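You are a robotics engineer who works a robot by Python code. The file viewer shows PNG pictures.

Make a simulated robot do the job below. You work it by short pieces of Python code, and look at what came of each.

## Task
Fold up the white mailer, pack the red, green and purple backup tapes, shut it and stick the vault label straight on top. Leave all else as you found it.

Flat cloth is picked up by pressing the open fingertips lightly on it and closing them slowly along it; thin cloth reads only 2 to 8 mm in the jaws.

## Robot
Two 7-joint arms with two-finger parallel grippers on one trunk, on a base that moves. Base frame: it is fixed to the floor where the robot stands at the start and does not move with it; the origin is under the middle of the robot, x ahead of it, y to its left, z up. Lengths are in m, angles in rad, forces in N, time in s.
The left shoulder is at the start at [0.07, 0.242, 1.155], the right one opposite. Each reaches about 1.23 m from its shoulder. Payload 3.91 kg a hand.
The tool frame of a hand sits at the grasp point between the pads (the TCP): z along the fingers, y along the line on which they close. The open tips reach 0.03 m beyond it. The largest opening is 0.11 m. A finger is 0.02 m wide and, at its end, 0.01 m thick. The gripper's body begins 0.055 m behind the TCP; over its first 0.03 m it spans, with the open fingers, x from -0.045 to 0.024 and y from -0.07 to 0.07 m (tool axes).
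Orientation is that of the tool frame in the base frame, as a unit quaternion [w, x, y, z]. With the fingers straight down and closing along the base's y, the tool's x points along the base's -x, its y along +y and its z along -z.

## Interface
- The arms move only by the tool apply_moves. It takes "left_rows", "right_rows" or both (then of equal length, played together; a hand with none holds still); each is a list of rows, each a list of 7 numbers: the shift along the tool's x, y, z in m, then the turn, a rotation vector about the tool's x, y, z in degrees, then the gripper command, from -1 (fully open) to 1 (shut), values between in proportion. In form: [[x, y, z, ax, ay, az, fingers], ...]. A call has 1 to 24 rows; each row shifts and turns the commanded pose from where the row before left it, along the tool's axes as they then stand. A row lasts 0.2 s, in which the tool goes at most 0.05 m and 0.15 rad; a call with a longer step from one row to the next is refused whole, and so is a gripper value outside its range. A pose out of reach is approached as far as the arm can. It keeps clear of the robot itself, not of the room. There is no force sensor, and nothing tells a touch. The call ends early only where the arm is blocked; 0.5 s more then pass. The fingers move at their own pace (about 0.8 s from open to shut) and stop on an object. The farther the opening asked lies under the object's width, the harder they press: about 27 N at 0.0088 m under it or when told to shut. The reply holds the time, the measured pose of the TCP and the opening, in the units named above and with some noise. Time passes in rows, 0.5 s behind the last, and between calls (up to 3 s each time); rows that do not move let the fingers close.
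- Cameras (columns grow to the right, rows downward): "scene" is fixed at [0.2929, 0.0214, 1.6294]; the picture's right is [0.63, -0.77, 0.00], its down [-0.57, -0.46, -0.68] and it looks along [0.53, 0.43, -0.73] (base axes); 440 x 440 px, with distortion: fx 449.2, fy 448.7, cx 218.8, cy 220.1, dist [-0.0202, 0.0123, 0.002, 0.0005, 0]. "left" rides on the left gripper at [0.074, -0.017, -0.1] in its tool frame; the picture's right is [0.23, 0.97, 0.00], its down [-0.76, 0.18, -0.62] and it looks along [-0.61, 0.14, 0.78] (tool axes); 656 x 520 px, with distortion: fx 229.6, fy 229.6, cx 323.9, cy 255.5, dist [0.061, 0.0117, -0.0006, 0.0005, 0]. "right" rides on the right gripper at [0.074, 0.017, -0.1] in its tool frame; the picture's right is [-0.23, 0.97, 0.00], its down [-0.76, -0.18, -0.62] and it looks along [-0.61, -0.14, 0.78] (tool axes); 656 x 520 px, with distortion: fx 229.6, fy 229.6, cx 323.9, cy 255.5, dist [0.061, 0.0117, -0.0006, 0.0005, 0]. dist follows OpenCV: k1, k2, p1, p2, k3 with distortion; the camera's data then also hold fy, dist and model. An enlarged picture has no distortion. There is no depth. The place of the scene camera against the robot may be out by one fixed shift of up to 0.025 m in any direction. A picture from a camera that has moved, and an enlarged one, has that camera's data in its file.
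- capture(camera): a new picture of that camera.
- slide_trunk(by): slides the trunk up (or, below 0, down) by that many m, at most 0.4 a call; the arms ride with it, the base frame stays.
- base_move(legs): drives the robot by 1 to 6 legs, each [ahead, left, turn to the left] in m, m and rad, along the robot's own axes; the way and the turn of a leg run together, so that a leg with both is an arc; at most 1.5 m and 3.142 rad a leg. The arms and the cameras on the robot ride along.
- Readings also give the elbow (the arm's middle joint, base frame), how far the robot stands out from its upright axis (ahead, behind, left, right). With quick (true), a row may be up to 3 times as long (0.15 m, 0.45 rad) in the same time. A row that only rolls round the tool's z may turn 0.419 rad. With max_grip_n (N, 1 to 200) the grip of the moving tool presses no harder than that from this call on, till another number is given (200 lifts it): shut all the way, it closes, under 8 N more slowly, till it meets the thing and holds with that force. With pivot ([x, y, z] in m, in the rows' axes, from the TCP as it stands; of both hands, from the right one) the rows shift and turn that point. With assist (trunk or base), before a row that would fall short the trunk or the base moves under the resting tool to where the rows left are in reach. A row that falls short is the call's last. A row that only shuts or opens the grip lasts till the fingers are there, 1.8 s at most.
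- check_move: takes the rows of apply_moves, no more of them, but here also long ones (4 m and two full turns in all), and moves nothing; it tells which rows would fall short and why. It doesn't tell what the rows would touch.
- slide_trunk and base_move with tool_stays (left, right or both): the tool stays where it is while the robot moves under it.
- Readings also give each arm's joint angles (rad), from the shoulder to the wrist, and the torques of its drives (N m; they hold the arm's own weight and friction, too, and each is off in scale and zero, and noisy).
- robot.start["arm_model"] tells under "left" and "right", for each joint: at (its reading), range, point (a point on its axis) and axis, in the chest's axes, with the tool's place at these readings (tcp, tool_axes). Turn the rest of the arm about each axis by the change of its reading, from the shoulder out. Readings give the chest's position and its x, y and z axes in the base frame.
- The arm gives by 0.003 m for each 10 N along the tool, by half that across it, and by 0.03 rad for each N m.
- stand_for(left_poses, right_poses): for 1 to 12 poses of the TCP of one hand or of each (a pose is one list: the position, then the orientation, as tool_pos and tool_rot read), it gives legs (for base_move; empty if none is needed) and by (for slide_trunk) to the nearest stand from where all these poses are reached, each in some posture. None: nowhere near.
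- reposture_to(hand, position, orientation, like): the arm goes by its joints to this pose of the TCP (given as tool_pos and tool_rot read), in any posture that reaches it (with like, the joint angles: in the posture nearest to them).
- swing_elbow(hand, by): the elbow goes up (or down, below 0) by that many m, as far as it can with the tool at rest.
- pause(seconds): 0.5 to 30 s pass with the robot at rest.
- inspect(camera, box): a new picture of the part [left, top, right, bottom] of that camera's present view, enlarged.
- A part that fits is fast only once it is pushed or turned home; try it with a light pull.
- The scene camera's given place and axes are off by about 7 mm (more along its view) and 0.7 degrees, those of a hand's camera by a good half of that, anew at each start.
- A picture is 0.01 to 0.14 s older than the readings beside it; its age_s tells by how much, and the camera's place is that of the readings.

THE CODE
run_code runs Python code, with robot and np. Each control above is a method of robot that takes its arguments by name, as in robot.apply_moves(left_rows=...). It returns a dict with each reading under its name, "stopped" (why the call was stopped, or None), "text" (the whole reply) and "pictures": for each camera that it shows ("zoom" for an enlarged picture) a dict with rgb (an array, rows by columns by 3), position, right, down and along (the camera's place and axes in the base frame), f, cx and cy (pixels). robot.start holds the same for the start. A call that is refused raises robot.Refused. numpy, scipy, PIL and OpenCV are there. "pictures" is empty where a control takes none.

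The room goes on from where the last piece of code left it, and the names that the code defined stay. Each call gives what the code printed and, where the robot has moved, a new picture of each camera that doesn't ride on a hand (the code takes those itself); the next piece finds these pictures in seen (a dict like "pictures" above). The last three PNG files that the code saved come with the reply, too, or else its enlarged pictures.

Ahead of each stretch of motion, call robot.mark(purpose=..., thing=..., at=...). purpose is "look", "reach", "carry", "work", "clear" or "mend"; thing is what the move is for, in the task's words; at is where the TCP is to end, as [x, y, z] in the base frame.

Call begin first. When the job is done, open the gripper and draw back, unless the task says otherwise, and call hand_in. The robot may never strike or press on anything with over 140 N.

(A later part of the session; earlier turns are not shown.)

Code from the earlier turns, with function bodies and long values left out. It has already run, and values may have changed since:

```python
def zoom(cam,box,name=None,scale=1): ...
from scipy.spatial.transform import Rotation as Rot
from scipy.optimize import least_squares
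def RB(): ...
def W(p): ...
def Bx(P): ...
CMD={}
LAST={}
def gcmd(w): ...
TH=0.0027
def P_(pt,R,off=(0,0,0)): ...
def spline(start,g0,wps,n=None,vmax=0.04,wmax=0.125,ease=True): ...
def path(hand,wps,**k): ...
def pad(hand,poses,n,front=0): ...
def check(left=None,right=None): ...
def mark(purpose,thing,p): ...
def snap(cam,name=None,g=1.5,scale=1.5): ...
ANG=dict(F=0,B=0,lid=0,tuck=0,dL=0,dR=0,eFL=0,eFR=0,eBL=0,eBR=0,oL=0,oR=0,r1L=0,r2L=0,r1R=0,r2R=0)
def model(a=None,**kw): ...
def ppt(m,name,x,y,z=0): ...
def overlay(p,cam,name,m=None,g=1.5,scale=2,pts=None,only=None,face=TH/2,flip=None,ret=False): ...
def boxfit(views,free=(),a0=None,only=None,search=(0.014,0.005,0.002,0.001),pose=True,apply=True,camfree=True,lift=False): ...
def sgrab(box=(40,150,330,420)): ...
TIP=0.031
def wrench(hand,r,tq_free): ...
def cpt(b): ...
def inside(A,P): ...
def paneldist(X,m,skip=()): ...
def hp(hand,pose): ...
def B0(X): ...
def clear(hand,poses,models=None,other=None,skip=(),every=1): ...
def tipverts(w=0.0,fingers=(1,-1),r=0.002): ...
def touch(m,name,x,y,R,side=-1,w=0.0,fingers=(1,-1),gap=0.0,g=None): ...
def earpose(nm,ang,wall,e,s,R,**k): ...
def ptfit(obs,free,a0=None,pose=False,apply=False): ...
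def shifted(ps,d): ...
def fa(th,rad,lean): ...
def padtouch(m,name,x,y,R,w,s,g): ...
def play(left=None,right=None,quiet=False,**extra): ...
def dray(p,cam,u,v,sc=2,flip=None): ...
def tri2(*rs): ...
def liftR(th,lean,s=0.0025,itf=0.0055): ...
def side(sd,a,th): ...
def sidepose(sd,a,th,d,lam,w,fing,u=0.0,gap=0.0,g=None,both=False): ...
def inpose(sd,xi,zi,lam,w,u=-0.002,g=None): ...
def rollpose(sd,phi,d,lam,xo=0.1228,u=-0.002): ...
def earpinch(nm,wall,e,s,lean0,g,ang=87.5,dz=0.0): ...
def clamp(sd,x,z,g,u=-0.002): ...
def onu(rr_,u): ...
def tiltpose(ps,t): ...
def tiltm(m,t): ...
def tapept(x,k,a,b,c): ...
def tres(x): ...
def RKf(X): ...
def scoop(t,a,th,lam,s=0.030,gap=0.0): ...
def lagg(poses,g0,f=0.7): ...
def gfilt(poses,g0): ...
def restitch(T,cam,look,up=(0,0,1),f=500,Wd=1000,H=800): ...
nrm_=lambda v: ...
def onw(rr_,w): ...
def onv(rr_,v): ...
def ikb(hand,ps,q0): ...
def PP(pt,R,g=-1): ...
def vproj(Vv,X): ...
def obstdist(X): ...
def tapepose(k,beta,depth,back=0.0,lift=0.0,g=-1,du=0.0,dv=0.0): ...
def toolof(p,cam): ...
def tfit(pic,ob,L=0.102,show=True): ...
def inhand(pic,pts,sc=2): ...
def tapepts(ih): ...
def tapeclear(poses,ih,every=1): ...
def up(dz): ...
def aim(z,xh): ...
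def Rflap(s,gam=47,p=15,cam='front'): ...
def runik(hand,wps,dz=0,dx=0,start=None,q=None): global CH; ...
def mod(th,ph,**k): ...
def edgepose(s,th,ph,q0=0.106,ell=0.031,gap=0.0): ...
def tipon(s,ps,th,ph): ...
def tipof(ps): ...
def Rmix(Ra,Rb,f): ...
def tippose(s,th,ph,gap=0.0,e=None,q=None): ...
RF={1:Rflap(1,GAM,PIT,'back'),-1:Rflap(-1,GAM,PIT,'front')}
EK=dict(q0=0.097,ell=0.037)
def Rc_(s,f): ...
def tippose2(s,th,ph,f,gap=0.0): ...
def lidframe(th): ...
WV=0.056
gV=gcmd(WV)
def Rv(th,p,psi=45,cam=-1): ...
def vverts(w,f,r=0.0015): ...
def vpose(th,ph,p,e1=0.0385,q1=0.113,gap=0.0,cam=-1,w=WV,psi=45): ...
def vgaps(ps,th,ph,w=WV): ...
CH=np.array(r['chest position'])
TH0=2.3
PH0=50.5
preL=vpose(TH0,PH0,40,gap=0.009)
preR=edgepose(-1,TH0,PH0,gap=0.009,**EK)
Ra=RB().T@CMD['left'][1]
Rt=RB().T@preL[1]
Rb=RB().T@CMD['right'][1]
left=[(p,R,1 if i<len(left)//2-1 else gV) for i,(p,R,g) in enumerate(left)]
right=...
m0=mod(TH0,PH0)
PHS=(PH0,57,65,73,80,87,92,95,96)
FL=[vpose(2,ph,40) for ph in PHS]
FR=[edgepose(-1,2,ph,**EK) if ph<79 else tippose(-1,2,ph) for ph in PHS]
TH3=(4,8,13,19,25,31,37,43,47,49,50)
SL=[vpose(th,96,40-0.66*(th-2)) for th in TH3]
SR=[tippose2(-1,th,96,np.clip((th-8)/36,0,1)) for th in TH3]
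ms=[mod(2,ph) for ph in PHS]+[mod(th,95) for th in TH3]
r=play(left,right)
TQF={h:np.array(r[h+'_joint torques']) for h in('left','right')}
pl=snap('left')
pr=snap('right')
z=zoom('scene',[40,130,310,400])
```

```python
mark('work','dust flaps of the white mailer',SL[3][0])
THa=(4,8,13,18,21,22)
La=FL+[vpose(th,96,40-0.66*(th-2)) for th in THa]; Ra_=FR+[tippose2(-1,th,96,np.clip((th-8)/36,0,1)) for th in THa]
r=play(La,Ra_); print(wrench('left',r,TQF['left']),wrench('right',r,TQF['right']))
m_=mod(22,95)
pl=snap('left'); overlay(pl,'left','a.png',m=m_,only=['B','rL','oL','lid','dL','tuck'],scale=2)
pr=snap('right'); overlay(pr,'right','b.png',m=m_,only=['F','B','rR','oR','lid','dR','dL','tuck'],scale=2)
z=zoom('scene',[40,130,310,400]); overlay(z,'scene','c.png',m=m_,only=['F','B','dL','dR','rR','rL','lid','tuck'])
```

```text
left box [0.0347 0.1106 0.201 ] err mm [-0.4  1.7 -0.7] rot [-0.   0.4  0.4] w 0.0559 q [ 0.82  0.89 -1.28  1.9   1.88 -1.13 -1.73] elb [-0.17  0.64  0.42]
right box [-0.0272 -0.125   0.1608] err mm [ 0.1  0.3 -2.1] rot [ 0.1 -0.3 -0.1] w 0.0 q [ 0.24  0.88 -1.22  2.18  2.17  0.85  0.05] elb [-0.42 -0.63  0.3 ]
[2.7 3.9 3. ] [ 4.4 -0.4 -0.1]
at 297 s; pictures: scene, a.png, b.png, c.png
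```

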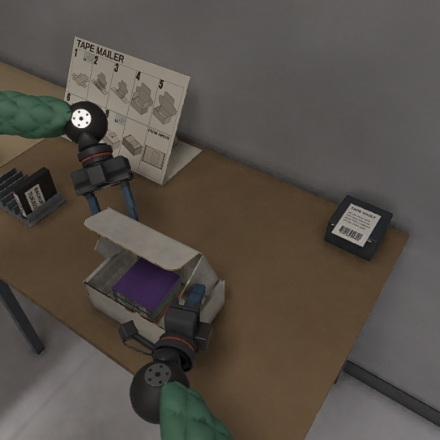

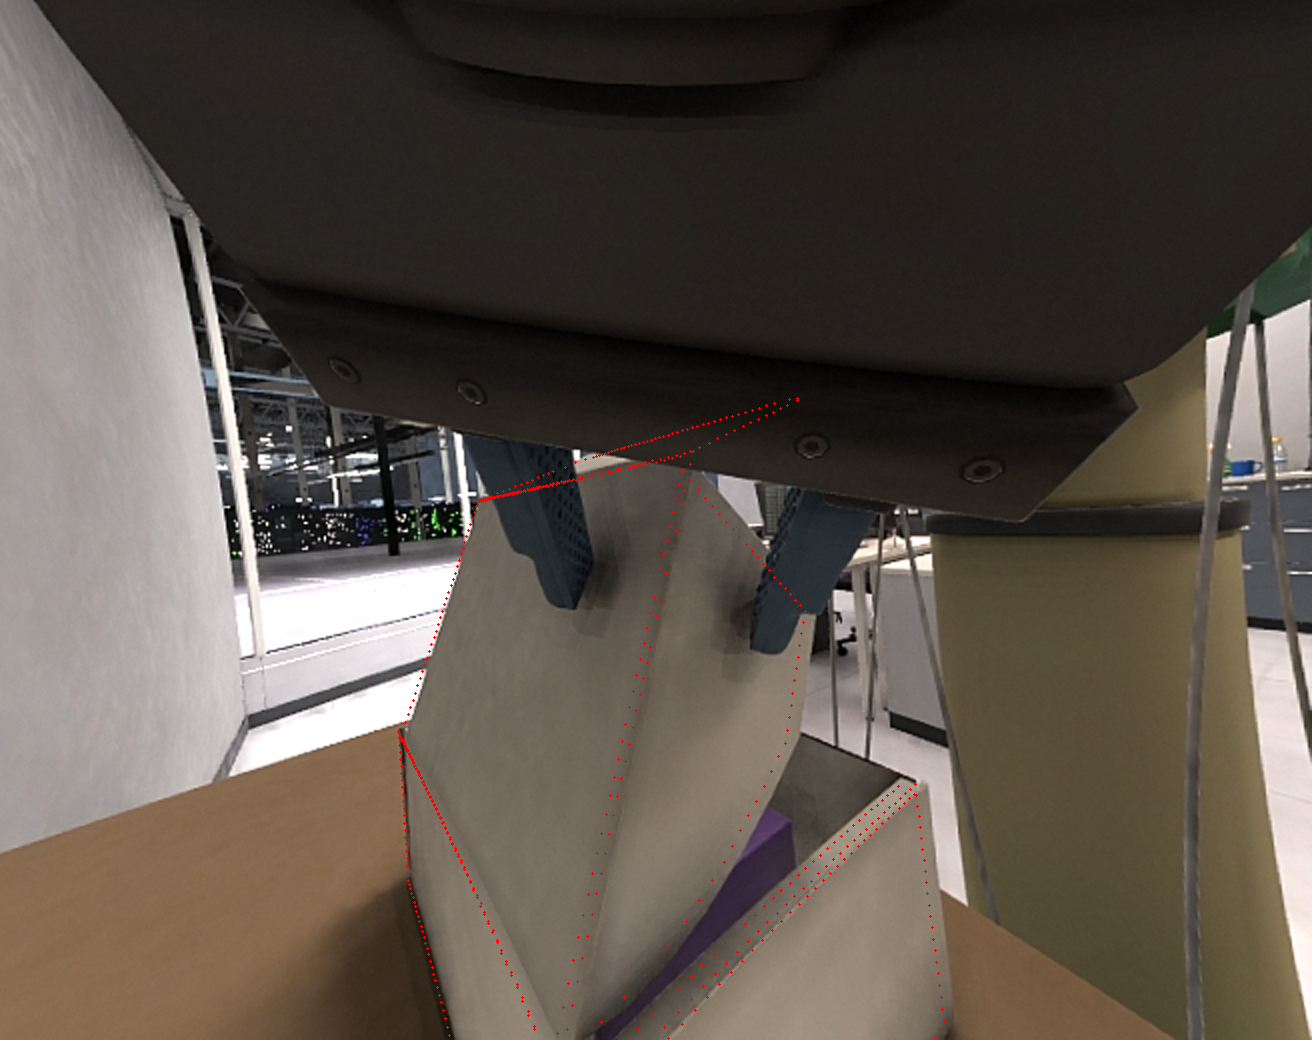

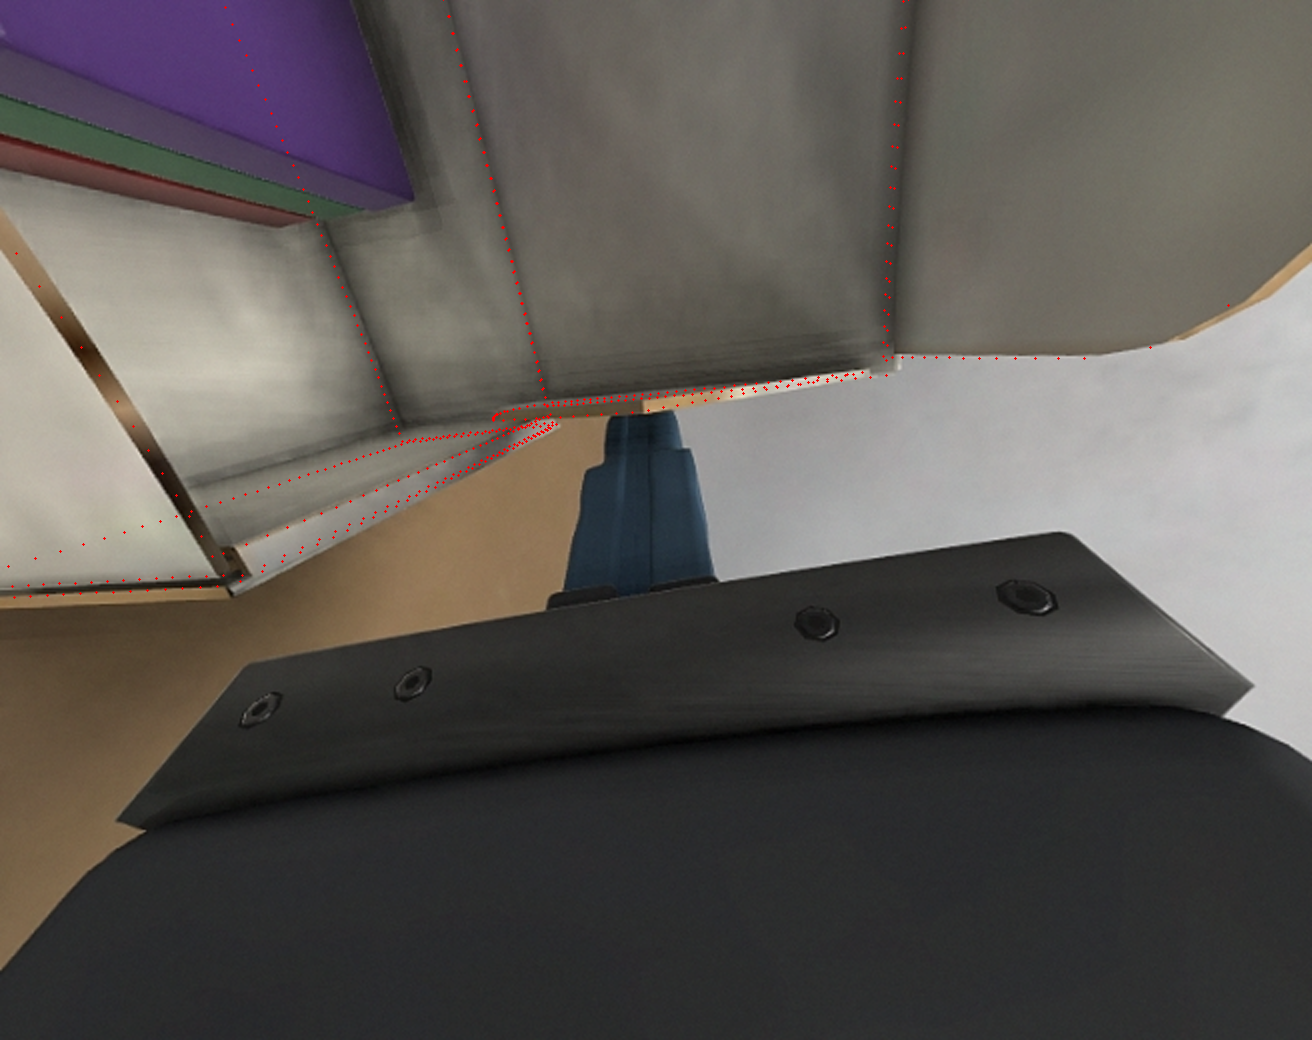

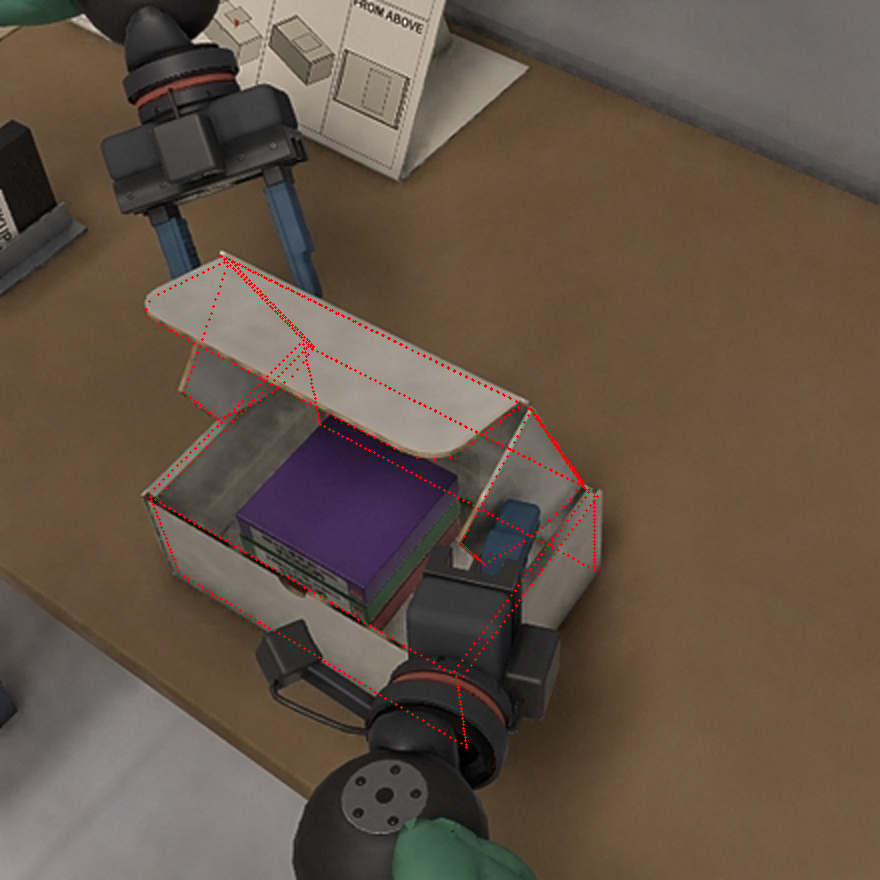

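```python
def lpose(th,psi,p,q2=0.113,v2=0.068,gap=0.0003,w=WV):
    R=Rv(th,p,psi,-1); c=np.array((-0.0085,(w/2+0.0015),TIP-0.0015))
    return (*P_(ppt(mod(th,90),'lid',q2,v2,-TH/2-0.0015-gap),R,c),gcmd(w))
a,b=lpose(22,45,26.8),vpose(22,96,26.8); print(np.round(1000*(a[0]-b[0]),1))
V2=0.068+float((RB().T@(b[0]-a[0]))[1]); print(V2)
THK=48
Lb=[lpose(th,psi,40-0.66*(th-2),v2=V2) for th,psi in((24,45),(28,45),(33,45),(38,45),(42,44),(45,39),(47,32),(THK,25),(THK,21),(THK,20))]
Rb_=[tippose2(-1,th,96,np.clip((th-8)/36,0,1)) for th in(24,28,33,38,42)]
RT=Rflap(-1,72,21,'front'); VTK=0.005
def tuckpose(th,tau,gap=0.0,yoff=-0.002,v=VTK):
    "end face of the closed fingers on the tuck's free edge"
    m=mod(th,88,tuck=tau); sy=1 if RT[2,1]>0 else -1; sx=1 if RT[0,0]>0 else -1
    X=ppt(m,'tuck',0.080,v,-TH/2*0.8); nrm=nrm_(np.array((np.cos(np.radians(21)),0,-np.sin(np.radians(21)))))
    return (*P_(X-nrm*(0.002+gap),RT,(sx*0.008,sy*yoff,TIP-0.002)),1)
preT=tuckpose(THK,50,gap=0.010); print(tipof(preT))
R42=RB().T@Rb_[-1][1]
Rb_+=spline(Rb_[-1],1,[PP((-0.045,-0.128,0.128),Rmix(R42,RT,0.1),1),PP((-0.112,-0.10,0.15),Rmix(R42,RT,0.5),1),PP((-0.132,-0.035,0.178),Rmix(R42,RT,0.9),1),preT],vmax=0.035)
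Lb=pad('left',Lb,len(Rb_)); ths=[24,28,33,38,42,45,47]+[THK]*30
ms=[mod(ths[i],95 if i<5 else 88.5) for i in range(len(Rb_))]
print(len(Rb_)); clear('left',Lb[:10],ms,other=Rb_); clear('right',Rb_,ms,other=Lb); check(Lb,Rb_)
TAUS=(50,54,60,68,77,86,95,103,108,110)
RTk=[tuckpose(THK,t) for t in TAUS]; clear('right',RTk,[mod(THK,88.5,tuck=t) for t in TAUS],other=Lb[-1:]); check(None,Rb_+RTk)
```

```text
[-0.2  1.3  0. ]
0.06669074147598866
[-0.1251  0.0134  0.1853]
13
0 [0.032 0.109 0.2  ] low 161 other 172 tape0 204 |  f+:lid0 f-:dL0
1 [0.025 0.109 0.195] low 155 other 172 tape0 204 |  f+:lid0 f-:dL0
2 [0.017 0.109 0.189] low 147 other 172 tape0 204 |  f+:lid0 f-:dL0
3 [0.01  0.109 0.182] low 139 other 172 tape0 204 |  f+:lid0 f-:dL0
4 [0.005 0.109 0.176] low 132 other 172 tape0 206 |  f+:lid0 f-:dL0
5 [0.004 0.109 0.174] low 130 other 177 tape0 215 |  f+:lid0 f-:dL0
6 [0.005 0.108 0.175] low 131 other 185 card 222 |  f+:lid0 f-:dL3
7 [0.007 0.106 0.177] low 135 other 184 card 221 |  f+:lid0 f-:dL7
8 [0.009 0.105 0.179] low 138 other 181 card 221 |  f+:lid0 f-:dL8
9 [0.009 0.105 0.18 ] low 139 other 166 card 221 |  f+:lid0 f-:dL9
0 [-0.03  -0.126  0.16 ] low 104 other 172 disp 360 |  f+:dR0 f-:dR0
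1 [-0.034 -0.127  0.155] low 99 other 172 disp 363 |  f+:dR0 f-:dR0
2 [-0.039 -0.128  0.148] low 93 other 172 disp 367 |  f+:dR0 f-:dR0
3 [-0.043 -0.128  0.14 ] low 87 other 172 disp 369 |  f+:dR0 f-:dR0
4 [-0.045 -0.129  0.134] low 81 other 172 disp 371 |  f+:dR0 f-:dR0
5 [-0.054 -0.135  0.134] low 82 other 177 disp 378 |  f+:dR0 f-:dR0
6 [-0.081 -0.14   0.137] low 86 other 185 disp 402 |  f+:dR7 f-:dR6
7 [-0.118 -0.126  0.149] low 99 other 184 disp 443 | 
8 [-0.144 -0.106  0.163] low 115 other 181 disp 474 |  f+:tuck17
9 [-0.158 -0.072  0.18 ] low 134 other 166 disp 500 |  f+:tuck10 f-:tuck16
10 [-0.158 -0.034  0.191] low 147 other 145 tray 478 |  f+:tuck12 f-:tuck13
11 [-0.154 -0.005  0.196] low 152 other 130 tape0 452 |  f+:tuck10 f-:tuck10
12 [-0.153  0.004  0.196] low 153 other 126 tape0 442 |  f+:tuck9 f-:tuck9
every row is in reach
0 [-0.143  0.004  0.193] low 150 other 116 tape0 439 |  f+:tuck1 f-:tuck1
1 [-0.142  0.004  0.187] low 144 other 115 tape0 437 |  f+:tuck1 f-:tuck1
2 [-0.14   0.004  0.179] low 136 other 112 tray 434 |  f+:tuck1 f-:tuck1
3 [-0.136  0.004  0.169] low 125 other 108 tray 430 |  f+:tuck1 f-:tuck1
4 [-0.13   0.004  0.158] low 115 other 103 tray 425 |  f+:tuck1 f-:tuck1
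5 [-0.122  0.004  0.148] low 105 other 97 tray 420 |  f+:tuck0 f-:tuck0
6 [-0.113  0.004  0.14 ] low 96 other 92 tray 415 |  f+:tuck0 f-:tuck0
7 [-0.104  0.004  0.133] low 90 other 86 tray 411 |  f+:tuck0 f-:tuck0
8 [-0.097  0.004  0.13 ] low 87 other 83 tray 409 |  f+:tuck0 f-:tuck0
9 [-0.095  0.004  0.129] low 86 other 82 tray 408 |  f+:tuck0 f-:tuck0
every row is in reach
at 297 s; pictures: scene
```

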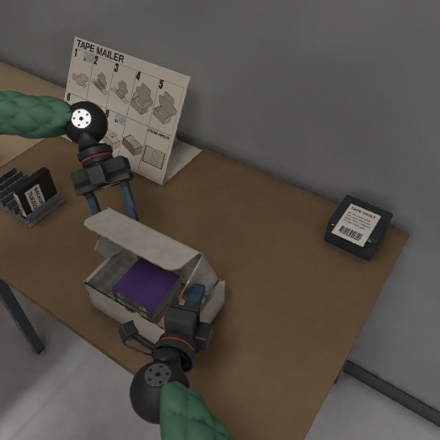

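```python
mark('work','lid of the white mailer',Lb[-1][0])
r=play(Lb,Rb_); TQF['right']=np.array(r['right_joint torques'])
m_=mod(THK,88.5); T=sgrab((60,180,280,380))
pl=snap('left'); overlay(pl,'left','a.png',m=m_,only=['B','rL','oL','lid','dL','tuck'],scale=1.5)
pr=snap('right'); overlay(pr,'right','b.png',m=m_,only=['F','B','rR','oR','lid','dR','dL','tuck'],scale=2)
z=zoom('scene',[40,130,310,400]); overlay(z,'scene','c.png',m=m_,only=['F','B','dL','dR','rR','rL','lid','tuck'])
```

```text
left box [0.0102 0.108  0.1799] err mm [0.9 3.2 0.2] rot [-0.1  0.2  0.3] w 0.0556 q [ 0.9   0.82 -1.39  1.92  1.68 -1.35 -1.95] elb [-0.13  0.61  0.43]
right box [-0.1533  0.0069  0.1966] err mm [-0.7  2.4  0.2] rot [-0.1 -0.2  0.1] w 0.0 q [ 0.16  0.66 -1.35  2.36  2.34  1.18 -0.35] elb [-0.43 -0.54  0.22]
at 300 s; pictures: scene, a.png, b.png, c.png
```

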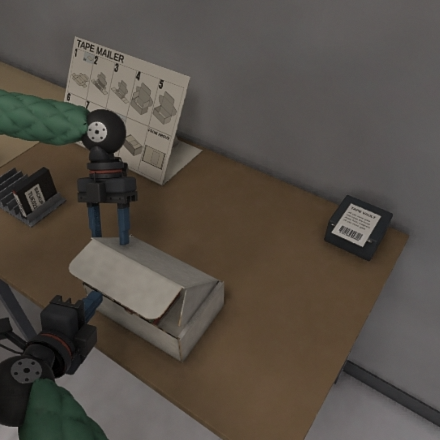

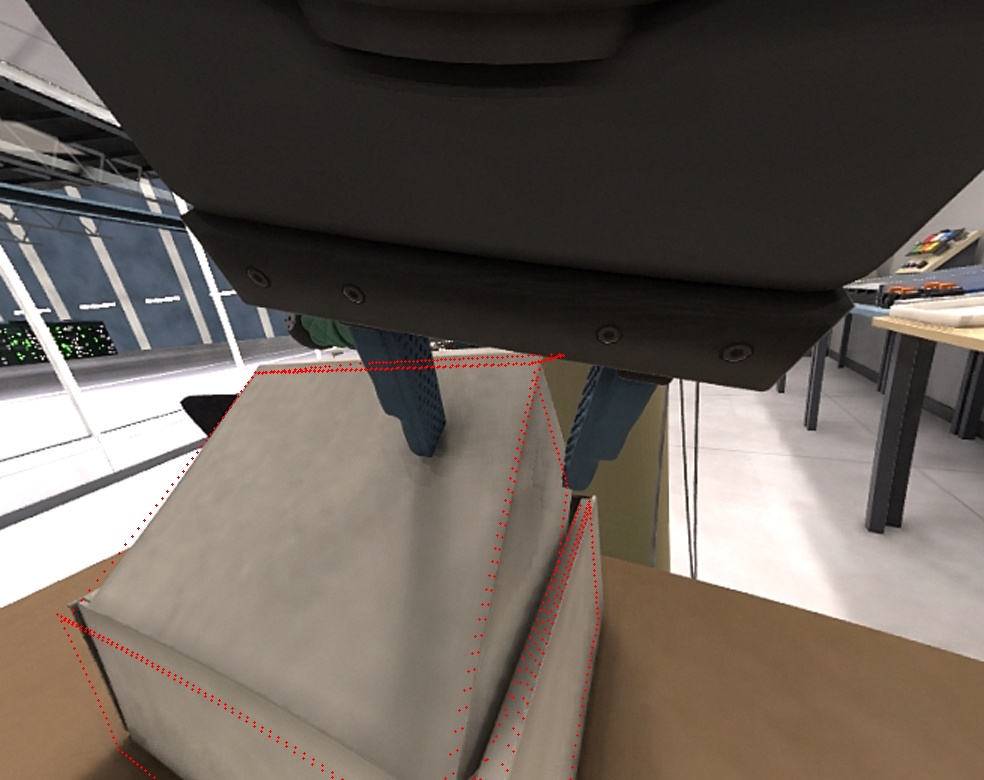

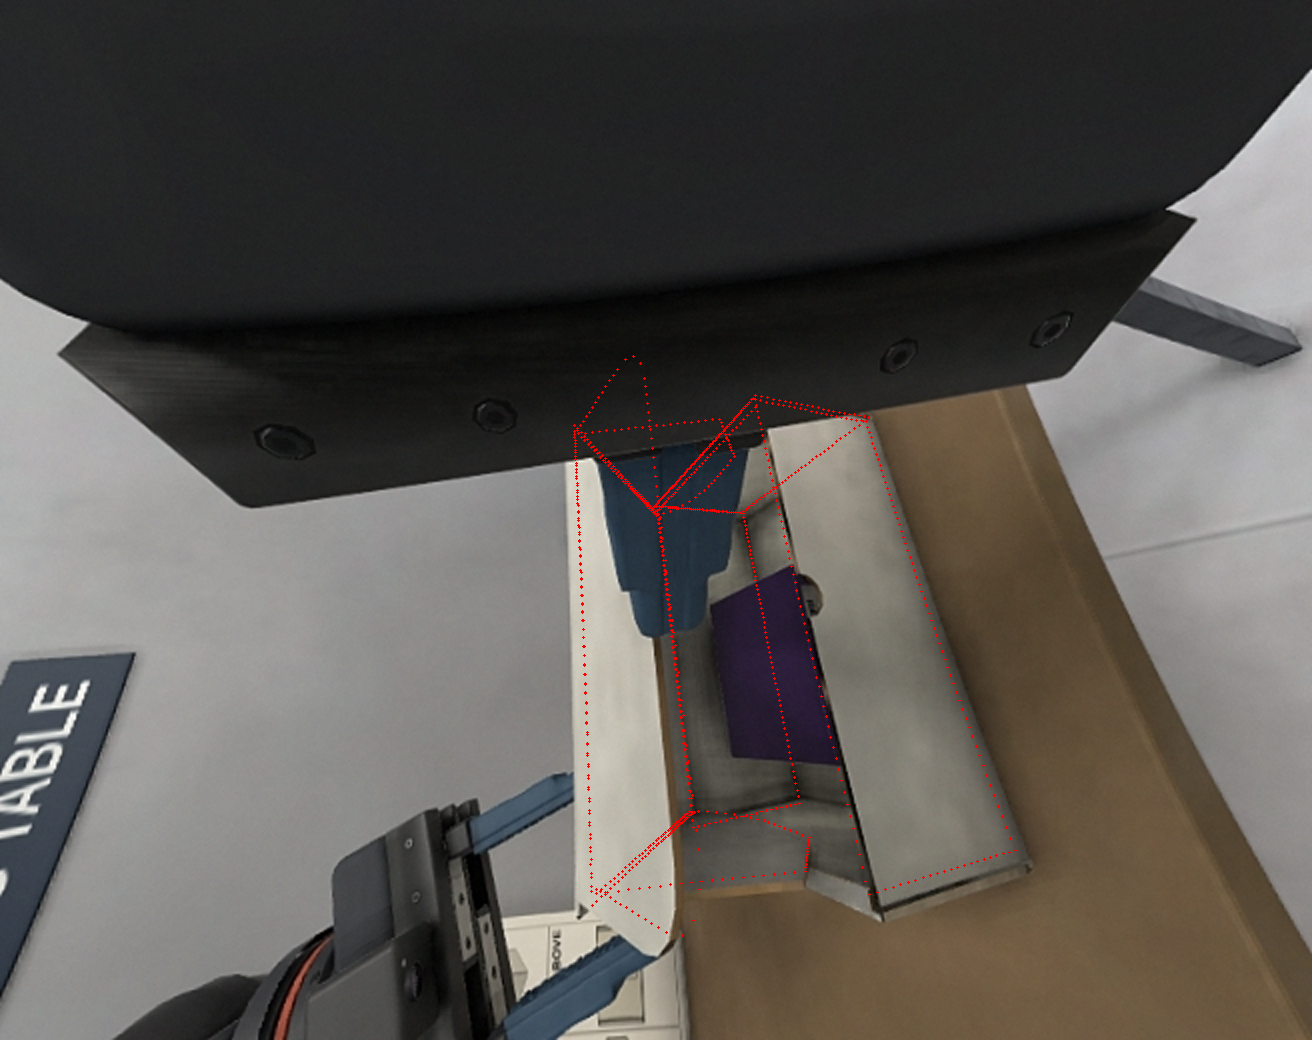

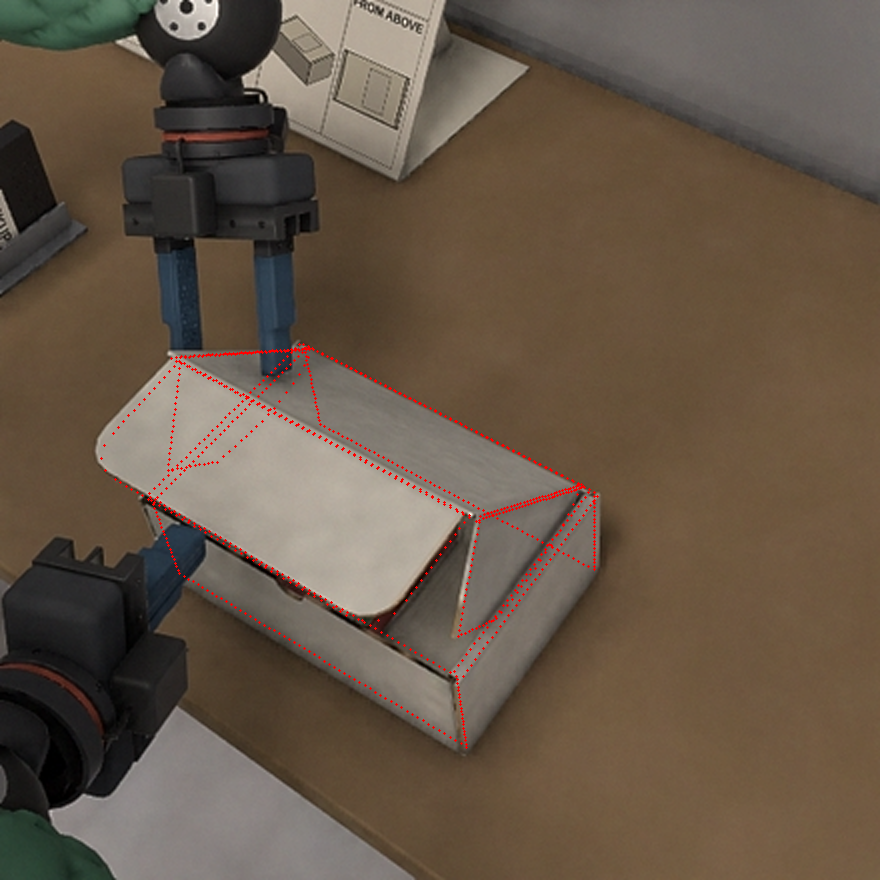

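```python
boxfit([('scene',T)],free=('lid','F','tuck'),a0=dict(ANG,B=90,lid=47,dL=88,dR=88,tuck=50),only=['base','F','lid','oR','oL','tuck'],search=(0.005,0.002,0.001))
zr=zoom('right',[270,40,430,260]); overlay(zr,'right','b.png',only=['F','lid','tuck'],scale=2,face=-TH/2)
z=zoom('scene',[60,200,240,380]); overlay(z,'scene','c.png',only=['F','B','dR','rR','lid','tuck'],face=-TH/2)
pl=snap('left'); overlay(pl,'left','a.png',only=['B','oL','lid','dL','tuck'],scale=1.5,face=-TH/2)
```

```text
shift mm [-4.5 -1.1] yaw -0.17 {'lid': np.float64(46.4), 'F': np.float64(-2293.0), 'tuck': np.float64(47.6)} cams [ 0.  0. -0.] med 0.16 {'F': 71, 'base': 65, 'lid': 73, 'oL': 10, 'oR': 32, 'tuck': 85}
at 300 s; pictures: b.png, c.png, a.png
```

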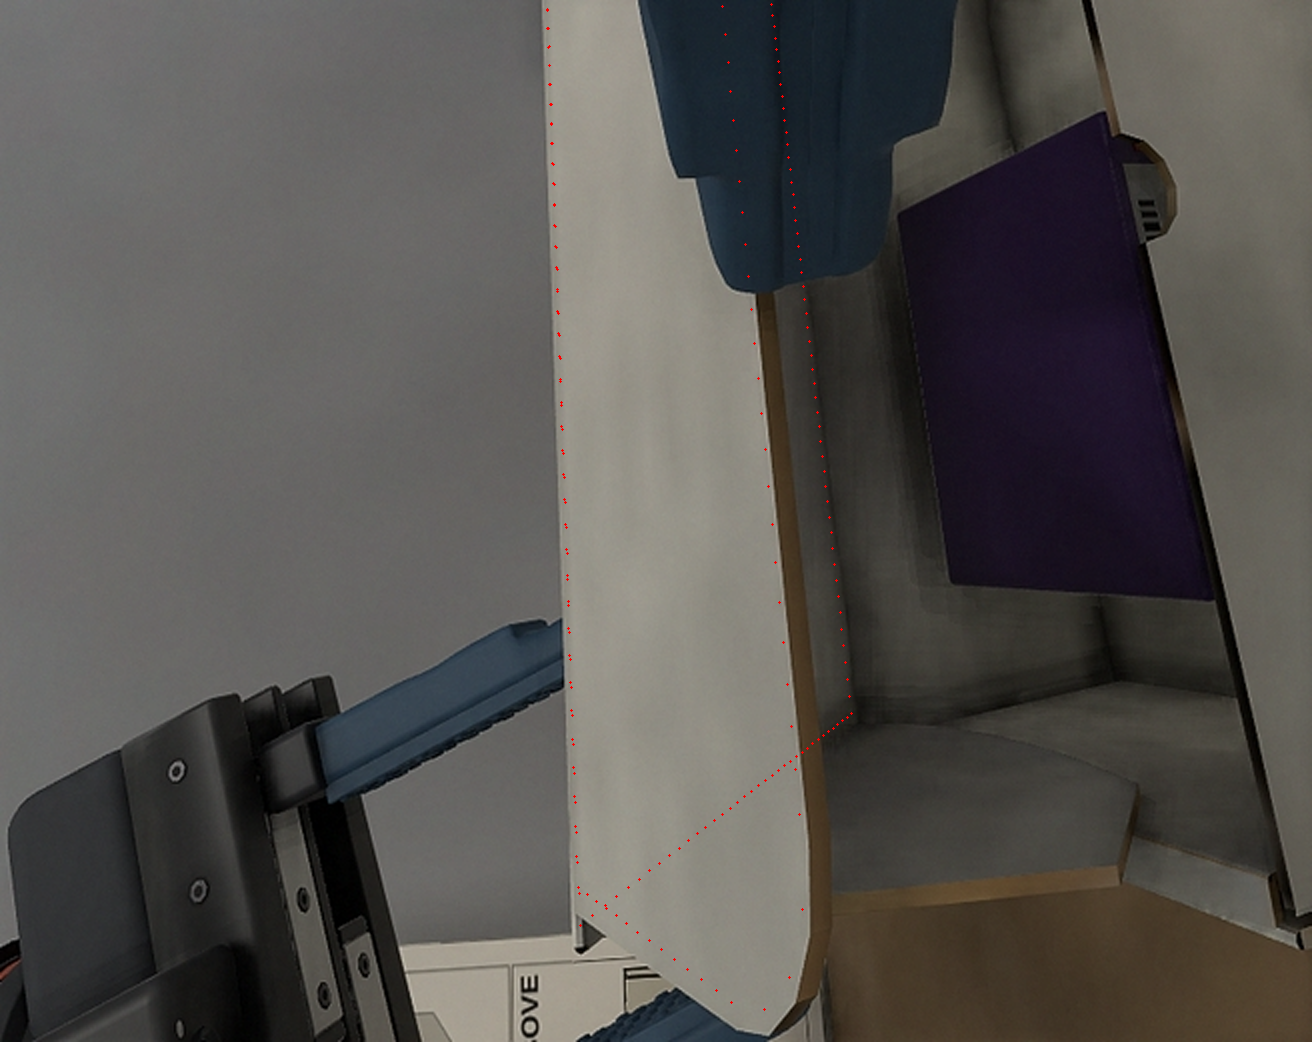

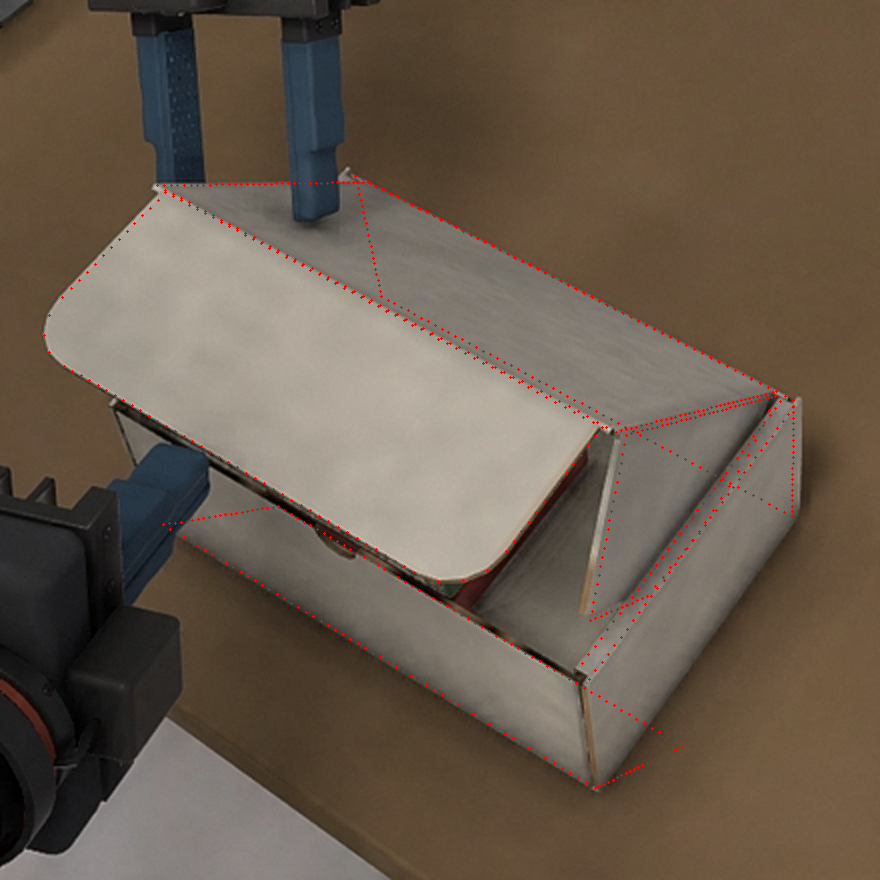

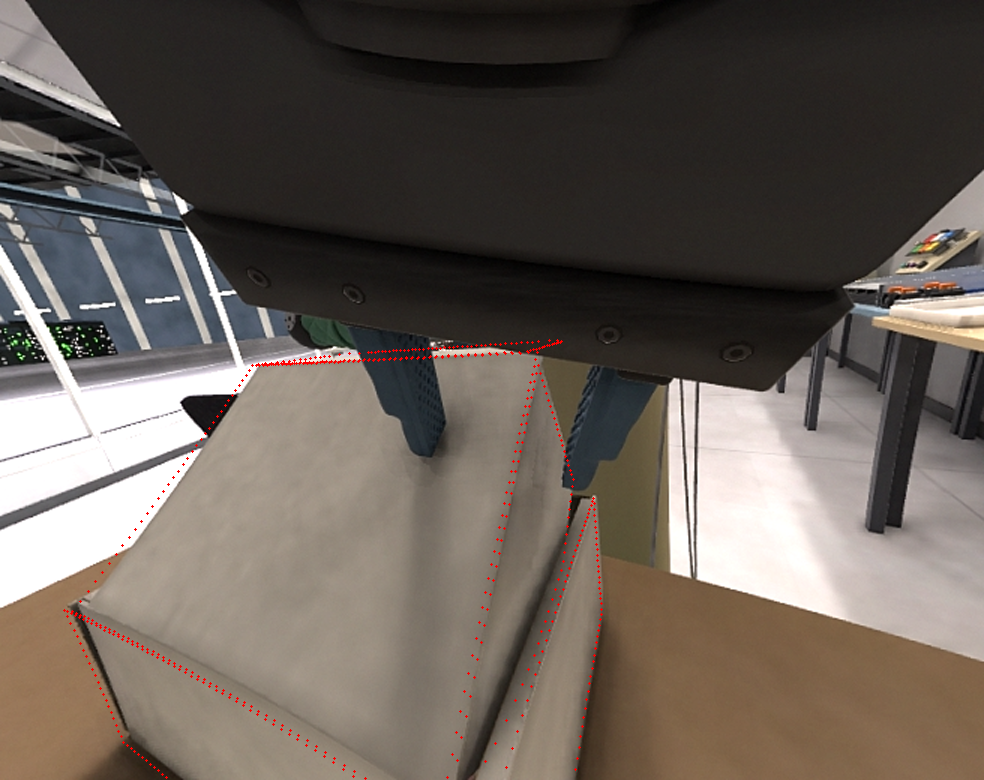

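```python
ANG['F']=89.6
boxfit([('scene',T)],free=('lid','tuck'),only=['base','F','lid','oR','oL','tuck'],search=(0.003,0.001))
def handoff(obs,m=None):
    "shift (box axes) of the box as this hand's camera sees it, against the model"
    m=m or model(); Rr=[(W(ppt(m,k,x,y,z)),*dray(p,cam,u_,v_,sc)) for cam,p,sc,k,x,y,z,u_,v_ in obs]
    def res(t): return np.concatenate([(lambda X:X-d*(X@d))(P+RB()@t-o)*1000 for P,o,d in Rr])
    s=least_squares(res,np.zeros(3)); print('box seen at',np.round(1000*s.x,1),'res',np.round(np.linalg.norm(s.fun.reshape(-1,3),axis=1),1)); return s.x
zf=zoom('right',[130,40,300,320]); overlay(zf,'right','a.png',only=['F','oL','dL'],scale=2,face=-TH/2,g=2)
tp,tR=toolof(zf,'right'); print('picture tool - cmd',1000*RB().T@(tp-CMD['right'][0]))
for px in((770,330),(815,800)):
    o,d=dray(zr,'right',*px); X=onu((o,d),ppt(model(),'tuck',0.08,0)[0]); print('edge',X,ppt(model(),'tuck',0.08,0))
```

```text
shift mm [1.5 0.6] yaw 0.0 {'lid': np.float64(47.0), 'tuck': np.float64(46.9)} cams [-0. -0. -0.] med 0.31 {'F': 100, 'base': 64, 'lid': 75, 'oL': 11, 'oR': 52, 'tuck': 85}
picture tool - cmd [-0.2299  3.0704  1.3337]
edge [-0.1126  0.0293  0.1863] [-0.1126  0.      0.1864]
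edge [-0.1126  0.0804  0.1865] [-0.1126  0.      0.1864]
at 300 s; pictures: a.png
```

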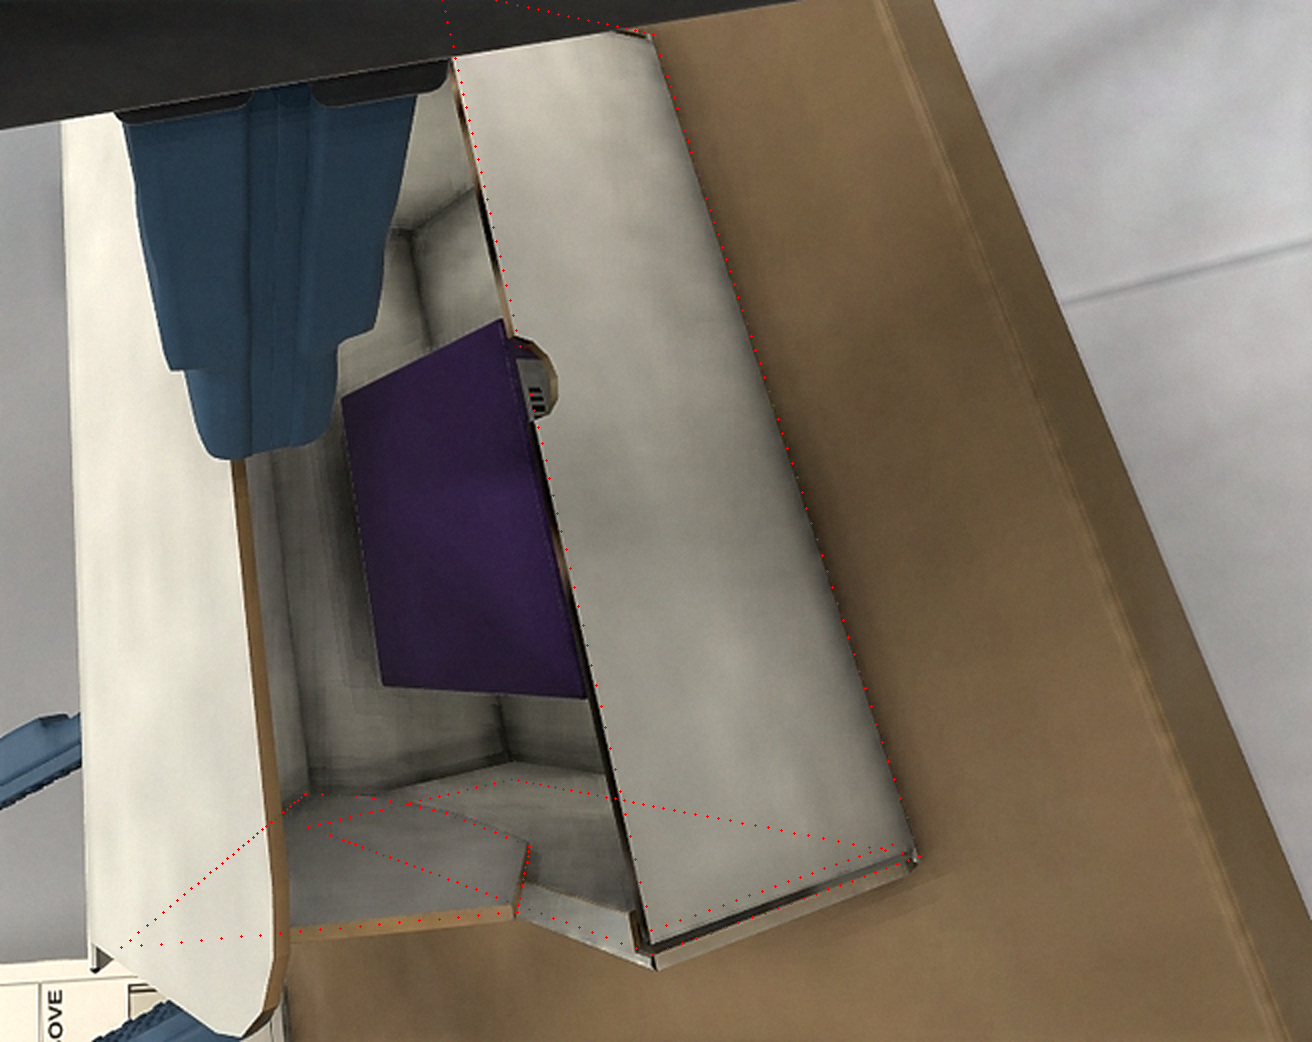

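```python
THK=47
TAUS=(47,50,55,62,70,79,88,96,103,108,110)
RTk=[tuckpose(THK,47,gap=0.003,yoff=-0.005)]+[tuckpose(THK,t,gap=-0.0008,yoff=np.interp(t,[55,90],[-0.005,-0.002])) for t in TAUS]
print([np.round(tipof(p),3).tolist() for p in RTk]); check(None,RTk)
mark('work','tuck flap of the white mailer',RTk[-1][0])
r=play(None,RTk); print(wrench('right',r,TQF['right']))
m_=mod(THK,88,tuck=108); T=sgrab((60,180,280,380))
pr=snap('right'); overlay(pr,'right','b.png',m=m_,only=['F','lid','dL','tuck'],scale=2,face=-TH/2)
z=zoom('scene',[60,200,240,380]); overlay(z,'scene','c.png',m=m_,only=['F','B','dR','rR','lid','tuck'],face=-TH/2)
```

```text
[[-0.116, 0.014, 0.193], [-0.113, 0.014, 0.192], [-0.112, 0.014, 0.188], [-0.111, 0.014, 0.181], [-0.109, 0.014, 0.171], [-0.105, 0.014, 0.16], [-0.099, 0.014, 0.148], [-0.091, 0.013, 0.138], [-0.083, 0.013, 0.13], [-0.075, 0.013, 0.125], [-0.069, 0.013, 0.121], [-0.066, 0.013, 0.12]]
every row is in reach
left box [0.0125 0.1085 0.18  ] err mm [0.5 3.1 0.3] rot [-0.1  0.2  0.2] w 0.0556 q [ 0.9   0.82 -1.39  1.92  1.68 -1.35 -1.95] elb [-0.13  0.61  0.42]
right box [-0.0959  0.0067  0.1302] err mm [-2.2  2.2 -1.1] rot [-0.  -0.3  0.3] w 0.0 q [ 0.2   0.65 -1.32  2.19  2.35  1.06 -0.25] elb [-0.4  -0.53  0.22]
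[-4.8 -2.   2.8]
at 303 s; pictures: scene, b.png, c.png
```

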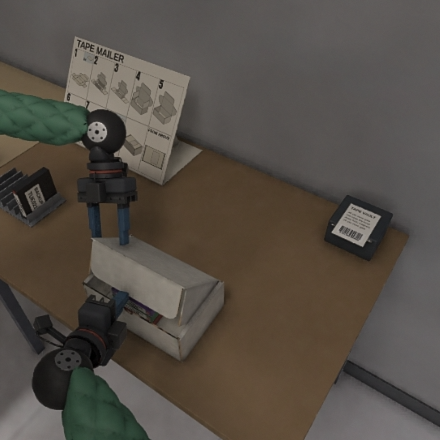

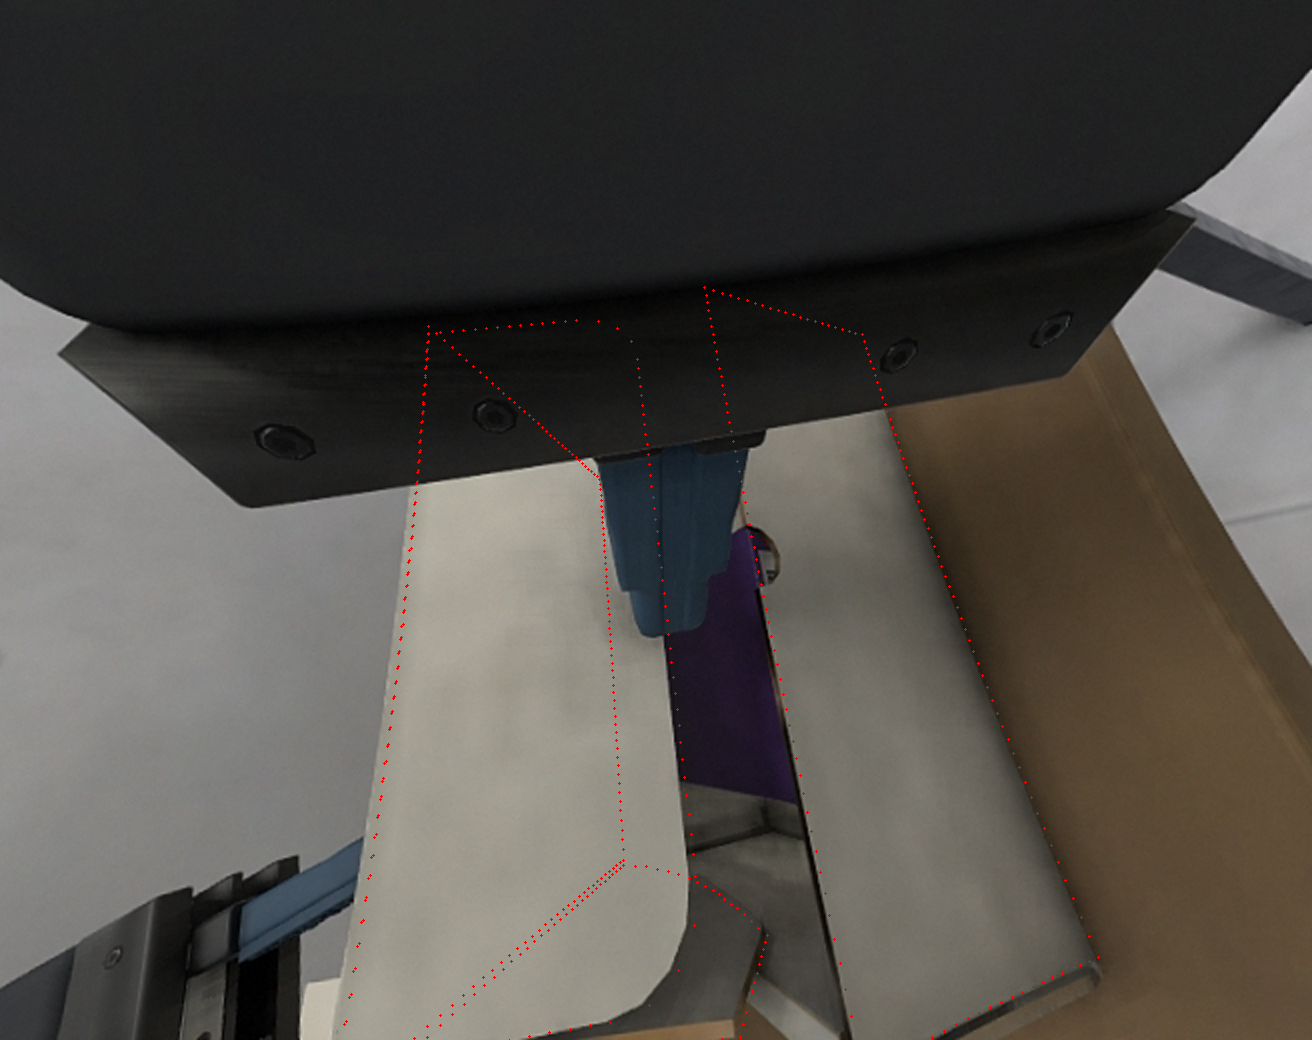

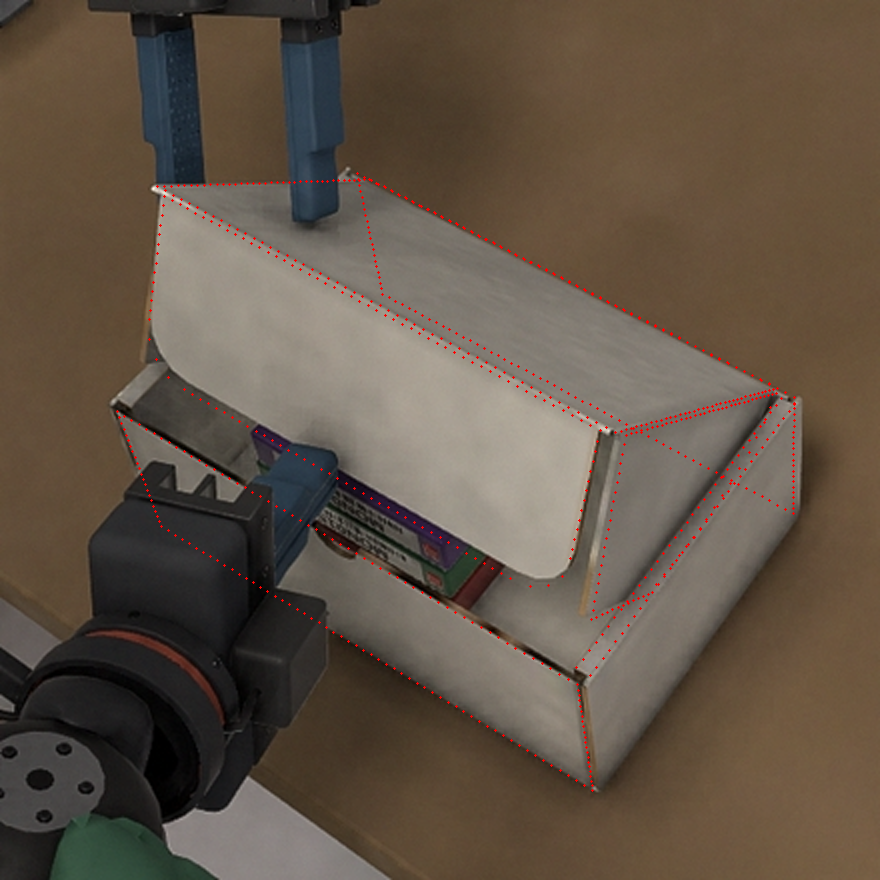

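```python
boxfit([('scene',T)],free=('lid','tuck'),a0=dict(ANG,tuck=106),only=['base','F','lid','oR','oL','tuck'],search=(0.003,0.001),apply=False)
obs=[('scene',z,'lid',0.149,0.1096,155,188),('scene',z,'lid',0.149,-0.1096,616,433),('scene',z,'tuck',0.08,-0.0818,520,574),('scene',z,'tuck',0.0665,-0.1027,570,555),('scene',z,'F',0.0889,-0.1176,117,405),('scene',z,'F',0.0889,0.1176,581,680),('scene',z,'base',-0.0772,-0.1208,594,788),('right',pr,'tuck',0.08,0.0818,687,918),('right',pr,'F',0,-0.1176,1094,962)]
ptfit(obs,('lid','tuck'),a0=dict(ANG,tuck=106),pose=True)
# the tuck's free edge as a line along v, seen by both cameras
def line_uw(rays):
    A=[];b=[]
    for o,d in rays:
        ob=Bx(o); db=RB().T@d; n=nrm_(np.array((db[2],-db[0]))); A.append(n); b.append(n@ob[[0,2]])
    return np.linalg.lstsq(np.array(A),np.array(b),rcond=None)[0]
print('tuck edge',line_uw([dray(z,'scene',400,506),dray(z,'scene',220,403),dray(pr,'right',668,680),dray(pr,'right',685,850)]))
print('wall top outer edge',line_uw([dray(z,'scene',500,637),dray(z,'scene',200,457),dray(pr,'right',785,700),dray(pr,'right',830,930)]))
ANG.update(tuck=106.5)
c=np.array((-0.0085,(WV/2+0.0015),TIP-0.0015)); M=mod(THK,88)['lid'][0]; L=(Bx(CMD['left'][0]+CMD['left'][1]@c)-M[:3,3])@M[:3,:3]; Q2,V2,G2=L[0],L[1],-L[2]-TH/2-0.0015; print(Q2,V2,G2)
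def tuckguide(th,tau,wc,push=0.002):
    "closed tips at height wc (tip centre), moved back until they touch the tuck"
    ps=PP((0,0.013,wc),RT,1); V,r_=tipverts(0.0); X=Bx(V@ps[1].T+ps[0]); X=np.concatenate([np.linspace(a,b,9) for a in X for b in X])
    m=mod(th,88,tuck=tau); S=np.array([ppt(m,'tuck',s,0,-TH/2) for s in np.linspace(0,0.08,161)]); dw=X[:,None,2]-S[None,:,2]; ok=np.abs(dw)<r_
    du=np.where(ok,S[None,:,0]-X[:,None,0]-np.sqrt(np.maximum(r_**2-dw**2,0)),9).min(); return PP((du+push,0.013,wc),RT,1),S[-1]
ENT=((48.5,0.1175),(51,0.114),(54,0.111),(57,0.110),(60,0.110),(63,0.110),(65,0.110))
RE=[]
for th,wc in ENT: p_,tp_=tuckguide(th,109.5 if th<59 else np.interp(th,[59,65],[109,104]),wc); RE.append(p_); print(th,np.round(tipof(p_),4),'tuck tip',np.round(tp_,4))
LE=[lpose(th,np.interp(th,[47,65],[20,10]),np.interp(th,[47,55],[9.6,8]),Q2,V2,G2) for th,_ in ENT]
ms=[mod(th,88,tuck=108 if th<60 else 104) for th,_ in ENT]; clear('right',RE,ms,other=LE,skip=('tuck',)); clear('left',LE,ms,other=RE); check(LE,RE)
```

```text
shift mm [-0.1 -0.1] yaw -0.0 {'lid': np.float64(47.0), 'tuck': np.float64(109.2)} cams [0. 0. 0.] med 0.34 {'F': 102, 'base': 68, 'lid': 73, 'oL': 16, 'oR': 44, 'tuck': 37}
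{'lid': 46.5, 'tuck': 109.8} shift [0.8 2.3] 0.33 res mm [1.7 2.5 3.5 3.6 0.9 1.9 1.6 6.8 0.3]
tuck edge [-0.0654  0.1207]
wall top outer edge [-0.0769  0.0895]
0.11105352984515489 0.06720556722491781 0.00017772718638726492
48.5 [-0.0664  0.013   0.1175] tuck tip [-0.0666  0.      0.1153]
51 [-0.0665  0.013   0.114 ] tuck tip [-0.0676  0.      0.1091]
54 [-0.0666  0.013   0.111 ] tuck tip [-0.0684  0.      0.1015]
57 [-0.0664  0.013   0.11  ] tuck tip [-0.0688  0.      0.0939]
60 [-0.0674  0.013   0.11  ] tuck tip [-0.0706  0.      0.0867]
63 [-0.0694  0.013   0.11  ] tuck tip [-0.0736  0.      0.0797]
65 [-0.0705  0.013   0.11  ] tuck tip [-0.0754  0.      0.0749]
0 [-0.094  0.004  0.129] low 85 other 81 tray 409 |  f-:F18
1 [-0.094  0.004  0.125] low 82 other 78 tray 409 |  f-:F15
2 [-0.094  0.004  0.122] low 79 other 75 tray 408 |  f-:F12
3 [-0.094  0.004  0.121] low 78 other 70 tray 408 |  f-:F11
4 [-0.095  0.004  0.121] low 78 other 66 tray 408 |  f-:F11
5 [-0.097  0.004  0.121] low 78 other 63 tray 408 |  f+:F20 f-:F10
6 [-0.098  0.004  0.121] low 78 other 61 tray 408 |  f+:F20 f-:F10
0 [0.01  0.105 0.178] low 138 other 81 card 223 |  f+:lid0 f-:dL9
1 [0.007 0.105 0.176] low 135 other 78 card 228 |  f+:lid0 f-:dL10
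2 [0.004 0.104 0.173] low 132 other 75 card 234 |  f+:lid0 f-:dL11
3 [0.    0.103 0.169] low 129 other 70 card 241 |  f+:lid0 f-:dL11
4 [-0.003  0.103  0.166] low 127 other 66 card 248 |  f+:lid0 f-:dL12
5 [-0.007  0.102  0.163] low 124 other 63 card 255 |  f+:lid0 f-:dL12
6 [-0.009  0.102  0.161] low 122 other 61 card 260 |  f+:lid0 f-:dL12
every row is in reach
at 303 s; pictures: scene
```

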